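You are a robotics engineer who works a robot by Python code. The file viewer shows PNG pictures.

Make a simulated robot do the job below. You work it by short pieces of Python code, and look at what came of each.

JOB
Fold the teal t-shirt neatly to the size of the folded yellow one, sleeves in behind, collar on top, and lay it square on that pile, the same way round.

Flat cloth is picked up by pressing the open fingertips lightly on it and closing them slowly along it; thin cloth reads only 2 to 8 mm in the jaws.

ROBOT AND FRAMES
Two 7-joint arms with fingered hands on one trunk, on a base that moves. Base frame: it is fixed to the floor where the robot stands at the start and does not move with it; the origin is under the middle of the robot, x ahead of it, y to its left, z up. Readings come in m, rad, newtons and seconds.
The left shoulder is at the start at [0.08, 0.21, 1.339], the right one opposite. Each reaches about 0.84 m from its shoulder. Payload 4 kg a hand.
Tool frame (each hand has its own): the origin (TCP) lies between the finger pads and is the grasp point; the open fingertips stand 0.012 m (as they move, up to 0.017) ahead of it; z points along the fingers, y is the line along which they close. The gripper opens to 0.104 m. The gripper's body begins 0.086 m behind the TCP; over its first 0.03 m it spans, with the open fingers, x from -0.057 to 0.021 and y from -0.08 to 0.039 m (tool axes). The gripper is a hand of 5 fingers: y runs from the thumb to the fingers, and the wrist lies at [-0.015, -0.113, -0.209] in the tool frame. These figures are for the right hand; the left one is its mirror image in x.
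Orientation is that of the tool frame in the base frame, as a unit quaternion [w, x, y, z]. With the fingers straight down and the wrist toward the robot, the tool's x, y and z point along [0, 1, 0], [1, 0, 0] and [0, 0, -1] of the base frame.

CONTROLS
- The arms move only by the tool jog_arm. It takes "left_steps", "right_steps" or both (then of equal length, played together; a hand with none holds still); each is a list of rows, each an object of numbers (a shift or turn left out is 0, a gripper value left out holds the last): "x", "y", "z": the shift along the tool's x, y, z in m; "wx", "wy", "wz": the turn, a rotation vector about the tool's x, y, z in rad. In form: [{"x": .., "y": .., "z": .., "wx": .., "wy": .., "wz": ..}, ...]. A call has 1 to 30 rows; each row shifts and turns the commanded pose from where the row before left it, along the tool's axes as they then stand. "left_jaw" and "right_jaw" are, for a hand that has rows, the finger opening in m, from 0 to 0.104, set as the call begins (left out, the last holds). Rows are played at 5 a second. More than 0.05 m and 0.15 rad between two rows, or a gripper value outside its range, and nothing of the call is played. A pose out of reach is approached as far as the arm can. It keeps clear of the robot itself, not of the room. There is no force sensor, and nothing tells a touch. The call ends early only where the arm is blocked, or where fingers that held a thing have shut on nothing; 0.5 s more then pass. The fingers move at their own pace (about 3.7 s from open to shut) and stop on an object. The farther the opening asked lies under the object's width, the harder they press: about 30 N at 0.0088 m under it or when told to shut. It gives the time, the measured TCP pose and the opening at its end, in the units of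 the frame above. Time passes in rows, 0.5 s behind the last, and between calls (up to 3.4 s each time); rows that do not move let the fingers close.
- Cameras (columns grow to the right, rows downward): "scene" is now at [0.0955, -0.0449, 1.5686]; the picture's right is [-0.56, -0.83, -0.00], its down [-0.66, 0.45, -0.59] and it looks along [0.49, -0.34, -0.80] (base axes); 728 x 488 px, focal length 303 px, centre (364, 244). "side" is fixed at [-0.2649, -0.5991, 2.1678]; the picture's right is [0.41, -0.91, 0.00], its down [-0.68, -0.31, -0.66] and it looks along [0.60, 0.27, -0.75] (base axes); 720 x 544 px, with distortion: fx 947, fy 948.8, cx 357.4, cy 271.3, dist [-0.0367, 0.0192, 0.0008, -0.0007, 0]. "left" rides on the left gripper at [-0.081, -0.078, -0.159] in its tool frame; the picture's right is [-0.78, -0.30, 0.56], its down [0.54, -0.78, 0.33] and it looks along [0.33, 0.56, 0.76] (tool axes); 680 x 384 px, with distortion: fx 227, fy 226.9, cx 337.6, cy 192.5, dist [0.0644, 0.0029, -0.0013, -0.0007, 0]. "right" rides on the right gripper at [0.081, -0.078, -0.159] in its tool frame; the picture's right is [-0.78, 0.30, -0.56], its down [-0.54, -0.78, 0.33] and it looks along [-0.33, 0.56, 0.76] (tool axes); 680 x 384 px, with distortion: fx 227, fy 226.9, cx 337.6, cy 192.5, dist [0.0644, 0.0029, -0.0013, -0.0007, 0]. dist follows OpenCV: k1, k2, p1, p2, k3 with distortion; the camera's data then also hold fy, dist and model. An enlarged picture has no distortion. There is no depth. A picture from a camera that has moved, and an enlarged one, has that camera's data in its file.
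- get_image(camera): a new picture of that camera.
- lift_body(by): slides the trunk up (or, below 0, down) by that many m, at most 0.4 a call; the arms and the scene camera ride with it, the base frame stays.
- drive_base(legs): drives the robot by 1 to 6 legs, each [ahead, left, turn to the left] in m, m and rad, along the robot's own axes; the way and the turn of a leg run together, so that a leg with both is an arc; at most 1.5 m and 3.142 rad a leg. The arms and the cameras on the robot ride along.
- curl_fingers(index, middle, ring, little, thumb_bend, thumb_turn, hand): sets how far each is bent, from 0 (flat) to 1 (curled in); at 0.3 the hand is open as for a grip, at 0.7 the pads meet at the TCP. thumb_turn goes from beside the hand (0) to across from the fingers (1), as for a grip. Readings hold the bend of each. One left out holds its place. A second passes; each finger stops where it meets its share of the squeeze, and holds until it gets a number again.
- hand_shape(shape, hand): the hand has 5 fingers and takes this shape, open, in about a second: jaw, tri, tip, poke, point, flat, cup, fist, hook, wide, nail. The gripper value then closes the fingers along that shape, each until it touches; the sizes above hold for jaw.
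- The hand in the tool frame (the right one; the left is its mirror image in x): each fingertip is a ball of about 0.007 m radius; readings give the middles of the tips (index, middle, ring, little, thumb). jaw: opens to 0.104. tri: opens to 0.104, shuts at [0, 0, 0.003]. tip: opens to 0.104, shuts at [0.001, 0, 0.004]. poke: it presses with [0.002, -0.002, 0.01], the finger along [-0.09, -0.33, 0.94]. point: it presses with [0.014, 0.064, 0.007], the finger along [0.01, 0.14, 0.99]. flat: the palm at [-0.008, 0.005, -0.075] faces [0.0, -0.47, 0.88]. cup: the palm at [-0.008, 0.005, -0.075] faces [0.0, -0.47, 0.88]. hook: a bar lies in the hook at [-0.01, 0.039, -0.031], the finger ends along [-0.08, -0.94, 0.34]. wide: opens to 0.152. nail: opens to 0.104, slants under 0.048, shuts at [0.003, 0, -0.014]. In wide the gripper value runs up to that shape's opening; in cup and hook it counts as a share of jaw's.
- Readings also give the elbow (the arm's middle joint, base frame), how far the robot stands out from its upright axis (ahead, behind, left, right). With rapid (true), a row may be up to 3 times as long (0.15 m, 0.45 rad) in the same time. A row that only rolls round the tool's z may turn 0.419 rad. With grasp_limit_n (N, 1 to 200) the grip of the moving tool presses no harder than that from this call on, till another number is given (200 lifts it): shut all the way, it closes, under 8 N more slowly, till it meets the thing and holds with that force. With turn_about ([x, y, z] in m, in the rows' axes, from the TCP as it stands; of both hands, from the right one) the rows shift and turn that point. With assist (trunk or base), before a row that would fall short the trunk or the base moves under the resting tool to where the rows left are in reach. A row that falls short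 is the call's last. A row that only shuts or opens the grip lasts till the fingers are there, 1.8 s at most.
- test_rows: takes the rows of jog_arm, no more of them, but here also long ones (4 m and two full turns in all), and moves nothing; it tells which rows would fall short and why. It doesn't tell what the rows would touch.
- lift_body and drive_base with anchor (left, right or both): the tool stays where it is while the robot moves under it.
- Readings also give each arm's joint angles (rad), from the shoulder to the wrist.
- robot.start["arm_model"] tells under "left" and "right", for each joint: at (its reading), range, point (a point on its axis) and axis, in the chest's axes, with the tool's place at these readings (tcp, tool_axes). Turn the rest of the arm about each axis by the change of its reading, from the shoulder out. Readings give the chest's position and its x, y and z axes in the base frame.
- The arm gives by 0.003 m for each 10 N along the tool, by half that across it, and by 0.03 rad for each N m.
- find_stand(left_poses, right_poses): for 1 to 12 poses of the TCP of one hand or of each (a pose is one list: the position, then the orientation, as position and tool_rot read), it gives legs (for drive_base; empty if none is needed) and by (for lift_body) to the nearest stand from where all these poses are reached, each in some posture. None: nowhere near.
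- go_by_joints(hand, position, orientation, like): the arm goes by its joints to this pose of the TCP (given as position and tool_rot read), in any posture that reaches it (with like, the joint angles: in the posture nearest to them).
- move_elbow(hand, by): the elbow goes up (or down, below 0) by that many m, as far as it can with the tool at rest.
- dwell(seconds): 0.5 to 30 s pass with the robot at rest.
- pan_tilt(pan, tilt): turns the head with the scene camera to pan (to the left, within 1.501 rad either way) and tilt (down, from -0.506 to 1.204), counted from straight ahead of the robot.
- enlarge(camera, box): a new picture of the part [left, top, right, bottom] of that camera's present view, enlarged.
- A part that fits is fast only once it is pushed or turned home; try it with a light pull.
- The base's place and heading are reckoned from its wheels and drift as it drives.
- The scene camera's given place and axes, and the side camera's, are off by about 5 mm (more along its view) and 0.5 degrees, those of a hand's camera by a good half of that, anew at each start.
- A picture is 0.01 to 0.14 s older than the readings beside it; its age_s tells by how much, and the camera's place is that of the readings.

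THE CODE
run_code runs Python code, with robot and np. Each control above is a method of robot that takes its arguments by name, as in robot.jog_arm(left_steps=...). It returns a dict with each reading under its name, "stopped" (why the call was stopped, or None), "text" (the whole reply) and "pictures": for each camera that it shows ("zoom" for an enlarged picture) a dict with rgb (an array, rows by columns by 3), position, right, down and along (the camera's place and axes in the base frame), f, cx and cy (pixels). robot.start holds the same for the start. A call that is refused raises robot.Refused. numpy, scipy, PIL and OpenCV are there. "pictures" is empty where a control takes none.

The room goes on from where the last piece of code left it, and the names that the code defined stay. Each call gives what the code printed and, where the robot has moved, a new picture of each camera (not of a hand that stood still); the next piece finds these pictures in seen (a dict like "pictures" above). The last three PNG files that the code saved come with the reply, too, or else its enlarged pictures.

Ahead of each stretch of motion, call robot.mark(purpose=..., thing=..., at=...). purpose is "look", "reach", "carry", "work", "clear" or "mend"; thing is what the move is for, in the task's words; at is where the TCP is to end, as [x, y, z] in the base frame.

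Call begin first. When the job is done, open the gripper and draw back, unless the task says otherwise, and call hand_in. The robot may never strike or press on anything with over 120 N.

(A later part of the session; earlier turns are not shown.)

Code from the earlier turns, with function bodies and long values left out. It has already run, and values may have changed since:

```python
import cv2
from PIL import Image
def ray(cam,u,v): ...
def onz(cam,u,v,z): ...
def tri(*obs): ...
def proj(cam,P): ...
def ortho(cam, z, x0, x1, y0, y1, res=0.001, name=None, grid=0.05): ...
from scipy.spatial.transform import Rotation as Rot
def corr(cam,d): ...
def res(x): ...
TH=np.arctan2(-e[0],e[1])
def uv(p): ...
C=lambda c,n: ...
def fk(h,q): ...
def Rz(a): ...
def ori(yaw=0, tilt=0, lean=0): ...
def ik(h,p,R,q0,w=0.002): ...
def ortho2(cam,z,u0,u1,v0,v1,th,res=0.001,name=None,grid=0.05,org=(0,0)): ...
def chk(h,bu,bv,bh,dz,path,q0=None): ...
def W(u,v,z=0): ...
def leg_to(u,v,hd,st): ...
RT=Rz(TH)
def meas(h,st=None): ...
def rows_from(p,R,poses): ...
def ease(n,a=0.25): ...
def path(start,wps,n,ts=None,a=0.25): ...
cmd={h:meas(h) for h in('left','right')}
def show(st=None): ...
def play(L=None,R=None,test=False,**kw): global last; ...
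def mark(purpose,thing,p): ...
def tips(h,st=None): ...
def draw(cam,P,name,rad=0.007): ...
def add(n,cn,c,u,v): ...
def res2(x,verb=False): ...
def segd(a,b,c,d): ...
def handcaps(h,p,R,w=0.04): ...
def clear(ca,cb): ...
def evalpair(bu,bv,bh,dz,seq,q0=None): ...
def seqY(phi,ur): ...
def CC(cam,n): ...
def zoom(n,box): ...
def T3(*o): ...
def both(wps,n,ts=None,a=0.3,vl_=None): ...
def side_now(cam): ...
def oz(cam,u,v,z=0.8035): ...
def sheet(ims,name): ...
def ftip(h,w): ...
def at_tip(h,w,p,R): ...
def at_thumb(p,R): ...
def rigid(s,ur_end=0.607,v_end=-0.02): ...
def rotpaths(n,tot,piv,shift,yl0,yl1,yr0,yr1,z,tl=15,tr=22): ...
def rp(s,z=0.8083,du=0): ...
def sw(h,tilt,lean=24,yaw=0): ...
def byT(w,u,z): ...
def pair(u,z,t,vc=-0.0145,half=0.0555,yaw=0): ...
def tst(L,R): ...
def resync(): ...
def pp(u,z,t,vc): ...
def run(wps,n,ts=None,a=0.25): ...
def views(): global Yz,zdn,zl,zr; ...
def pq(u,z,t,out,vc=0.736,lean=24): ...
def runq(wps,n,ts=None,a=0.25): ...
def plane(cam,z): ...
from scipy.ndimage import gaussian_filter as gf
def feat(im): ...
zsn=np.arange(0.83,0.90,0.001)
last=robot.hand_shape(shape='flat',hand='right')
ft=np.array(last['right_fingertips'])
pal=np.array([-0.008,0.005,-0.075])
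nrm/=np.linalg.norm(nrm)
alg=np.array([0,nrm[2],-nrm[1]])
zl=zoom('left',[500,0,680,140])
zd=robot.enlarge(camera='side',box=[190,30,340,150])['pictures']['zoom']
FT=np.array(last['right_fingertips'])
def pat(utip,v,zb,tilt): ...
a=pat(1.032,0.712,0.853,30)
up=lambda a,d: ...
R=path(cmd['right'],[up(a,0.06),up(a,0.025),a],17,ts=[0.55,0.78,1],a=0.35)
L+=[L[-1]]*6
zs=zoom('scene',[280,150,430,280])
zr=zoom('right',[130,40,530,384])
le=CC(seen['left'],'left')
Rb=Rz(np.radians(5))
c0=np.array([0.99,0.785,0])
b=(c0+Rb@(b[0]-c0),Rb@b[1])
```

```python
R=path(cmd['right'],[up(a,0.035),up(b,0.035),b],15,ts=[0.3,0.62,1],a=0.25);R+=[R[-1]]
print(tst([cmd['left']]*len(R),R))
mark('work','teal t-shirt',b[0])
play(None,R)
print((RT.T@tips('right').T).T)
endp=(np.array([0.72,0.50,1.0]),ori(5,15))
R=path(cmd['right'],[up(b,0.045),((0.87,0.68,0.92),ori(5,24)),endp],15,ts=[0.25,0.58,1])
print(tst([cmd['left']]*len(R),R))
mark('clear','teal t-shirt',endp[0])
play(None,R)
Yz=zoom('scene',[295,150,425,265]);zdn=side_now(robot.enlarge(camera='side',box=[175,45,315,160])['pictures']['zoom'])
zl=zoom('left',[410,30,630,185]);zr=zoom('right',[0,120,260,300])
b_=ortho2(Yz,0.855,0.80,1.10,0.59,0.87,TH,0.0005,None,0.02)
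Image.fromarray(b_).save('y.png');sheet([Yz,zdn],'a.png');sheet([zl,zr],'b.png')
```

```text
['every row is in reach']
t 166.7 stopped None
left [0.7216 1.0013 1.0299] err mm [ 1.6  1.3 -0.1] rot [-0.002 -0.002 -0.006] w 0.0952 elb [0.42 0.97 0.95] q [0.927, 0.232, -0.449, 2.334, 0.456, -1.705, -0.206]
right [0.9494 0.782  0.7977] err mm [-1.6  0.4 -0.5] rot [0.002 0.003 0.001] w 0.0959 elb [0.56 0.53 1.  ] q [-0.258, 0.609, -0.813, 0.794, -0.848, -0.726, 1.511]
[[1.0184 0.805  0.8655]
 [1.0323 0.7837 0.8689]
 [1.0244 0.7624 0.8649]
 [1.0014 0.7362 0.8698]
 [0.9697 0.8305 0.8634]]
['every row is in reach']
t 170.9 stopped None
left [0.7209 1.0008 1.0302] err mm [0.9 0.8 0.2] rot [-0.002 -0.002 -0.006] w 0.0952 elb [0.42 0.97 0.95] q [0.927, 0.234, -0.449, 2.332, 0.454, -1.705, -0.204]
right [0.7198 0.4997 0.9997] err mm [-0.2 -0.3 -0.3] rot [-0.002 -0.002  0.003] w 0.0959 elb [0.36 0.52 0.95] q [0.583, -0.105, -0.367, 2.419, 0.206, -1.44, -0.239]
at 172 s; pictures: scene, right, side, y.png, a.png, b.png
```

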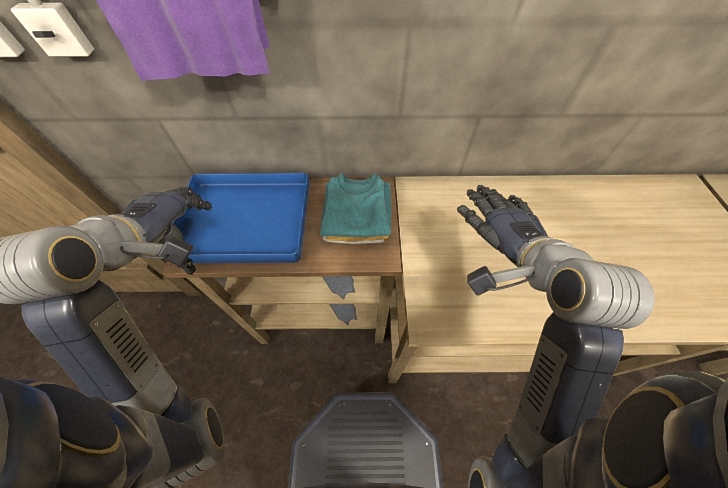

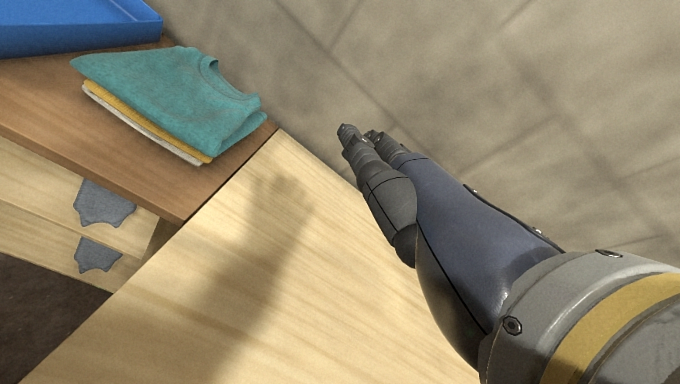

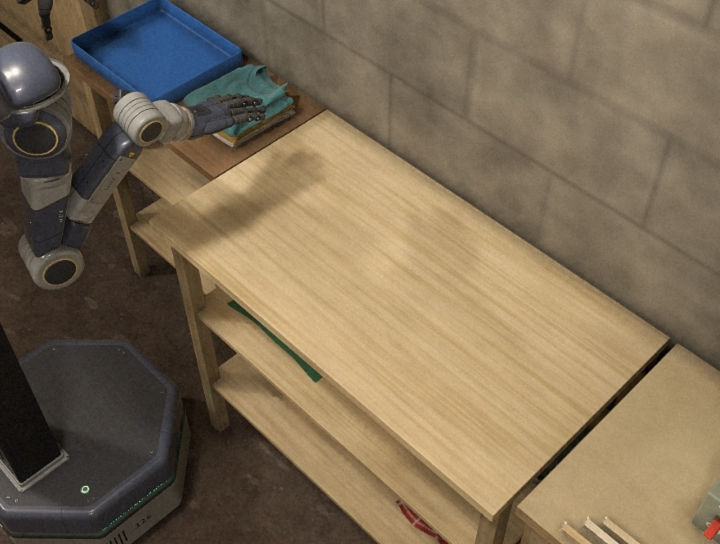

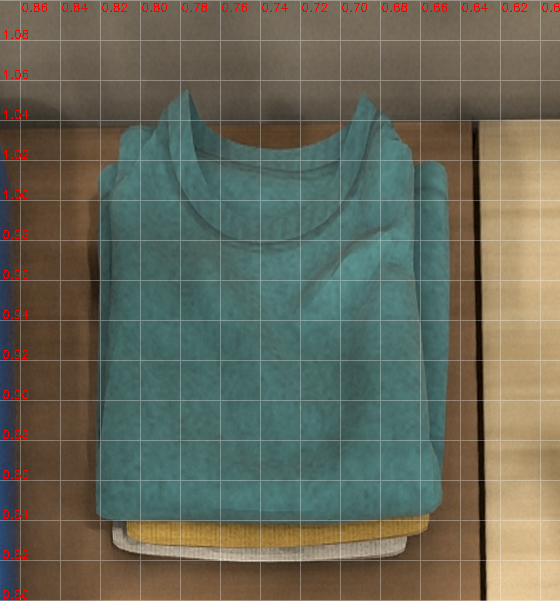

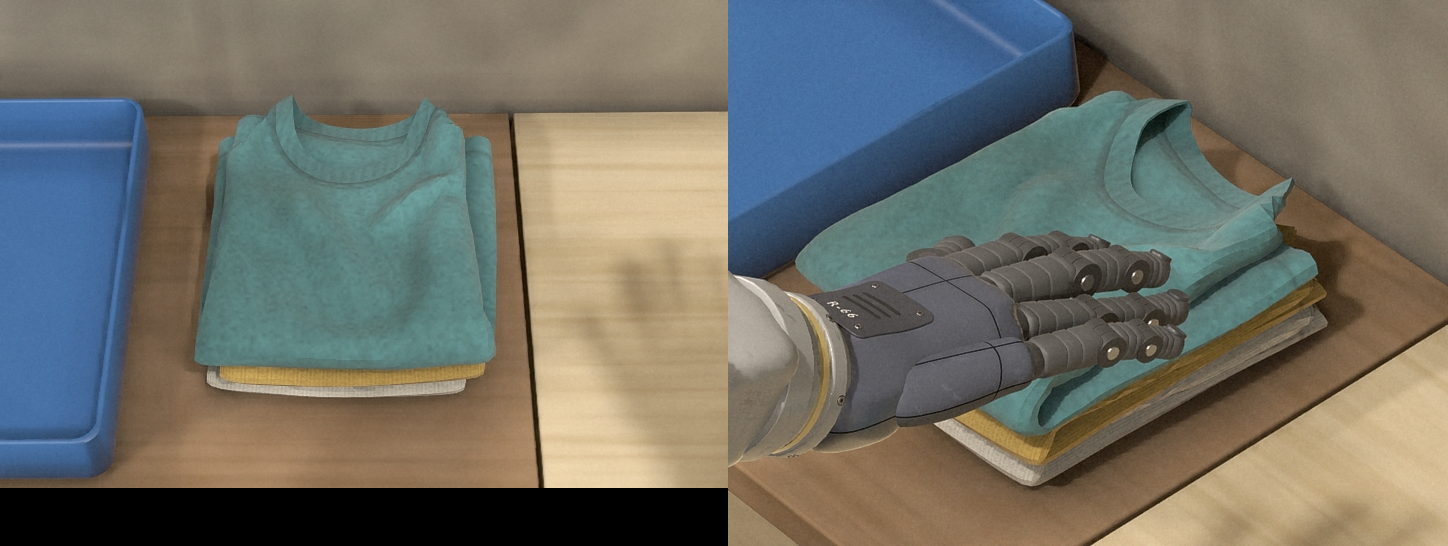

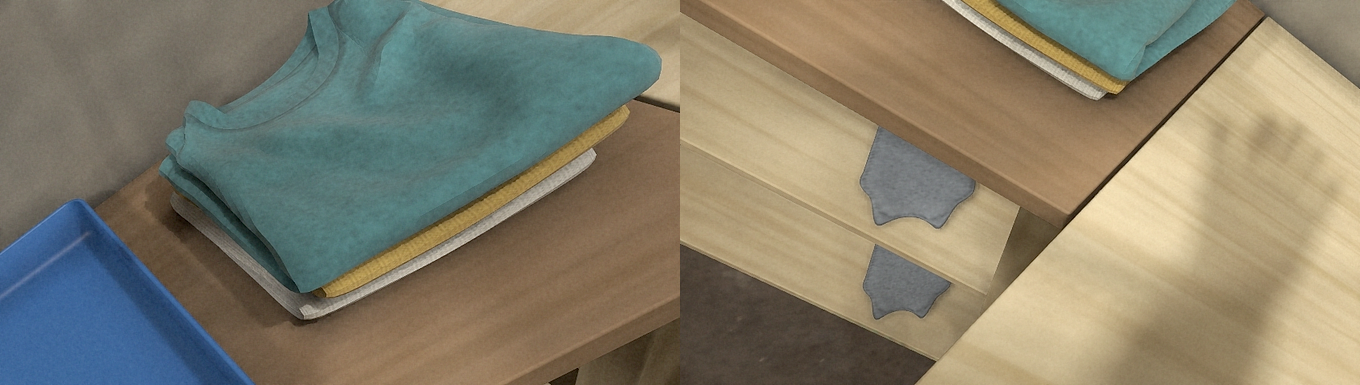

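```python
zl2=zoom('left',[440,10,650,170]);zr2=zoom('right',[55,25,285,185])
sc=[]
for z in zsn:
    a_,b_,c_=[feat(plane(k,z)) for k in(zl2,zr2,Yz)]
    sc.append(gf(a_*b_+a_*c_+b_*c_,5))
sc=np.array(sc);H=zsn[sc.argmax(0)];Cf=sc.max(0)
for u in np.arange(1.03,0.845,-0.02):
    i=int(round((1.07-u)*1000));print('%.2f'%u,' '.join(('%.3f'%H[i,j] if Cf[i,j]>0.7 else '  -  ') for j in [int(round((0.85-v)*1000)) for v in np.arange(0.81,0.655,-0.0167)]))
def mask(im,lo,hi):
    h=cv2.cvtColor(im.astype(np.uint8),cv2.COLOR_RGB2HSV);return ((h[...,0]>=lo)&(h[...,0]<=hi)&(h[...,1]>50)).astype(np.uint8)
im=ortho2(Yz,0.856,0.80,1.10,0.59,0.87,TH,0.0005,None,0)
m=mask(im,70,95);cnt=max(cv2.findContours(m,cv2.RETR_EXTERNAL,cv2.CHAIN_APPROX_NONE)[0],key=cv2.contourArea)
(cx,cy),(w_,h_),an=cv2.minAreaRect(cnt);print('teal centre',1.10-cy*0.0005,0.87-cx*0.0005,'size',w_*0.0005,h_*0.0005,'angle',an)
sheet([zl2,zr2],'b.png')
```

```text
1.03 0.860 0.864 0.866   -   0.848   -   0.847 0.862   -     -  
1.01 0.861   -   0.860 0.855 0.853 0.852 0.865 0.860 0.876   -  
0.99 0.860   -   0.859 0.857   -   0.855 0.854   -   0.872 0.866
0.97 0.861   -   0.863 0.862 0.858 0.856   -   0.867 0.871 0.866
0.95   -   0.866   -   0.867 0.861 0.858 0.863 0.865   -   0.864
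0.93 0.861 0.863 0.862 0.867   -   0.859 0.859 0.860   -   0.862
0.91 0.864 0.863 0.860 0.859 0.865   -   0.860 0.867 0.872 0.860
0.89 0.862 0.864 0.860 0.859 0.859 0.863 0.863 0.866 0.873 0.863
0.87   -   0.864 0.864 0.862 0.859 0.859 0.862 0.869 0.873   -  
0.85 0.835 0.838 0.837 0.836 0.835 0.835 0.834 0.836 0.837 0.833
teal centre 0.9452357025146485 0.7335906524658203 size 0.1744029998779297 0.213298095703125 angle 0.49391689896583557
at 174 s; pictures: b.png
```

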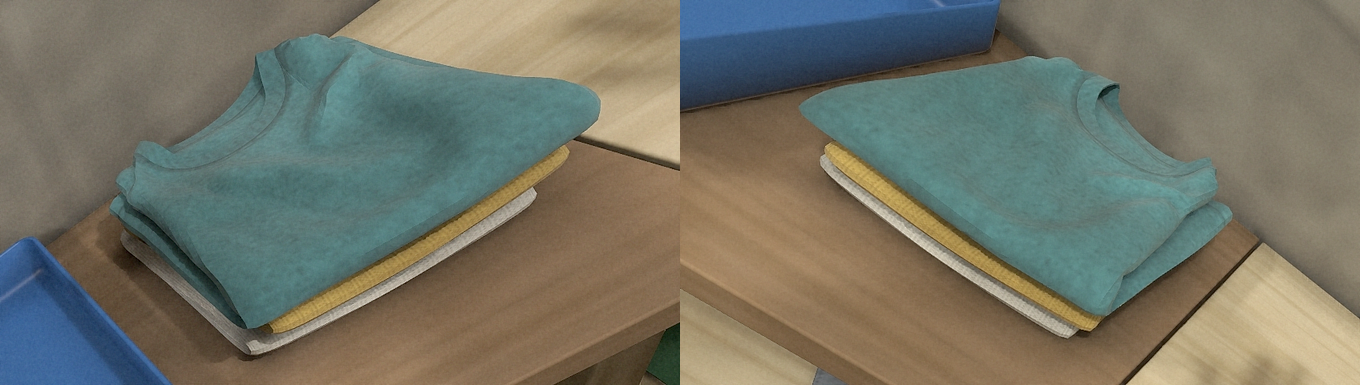

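Request:
hand_in()

```text
Handed in.
```

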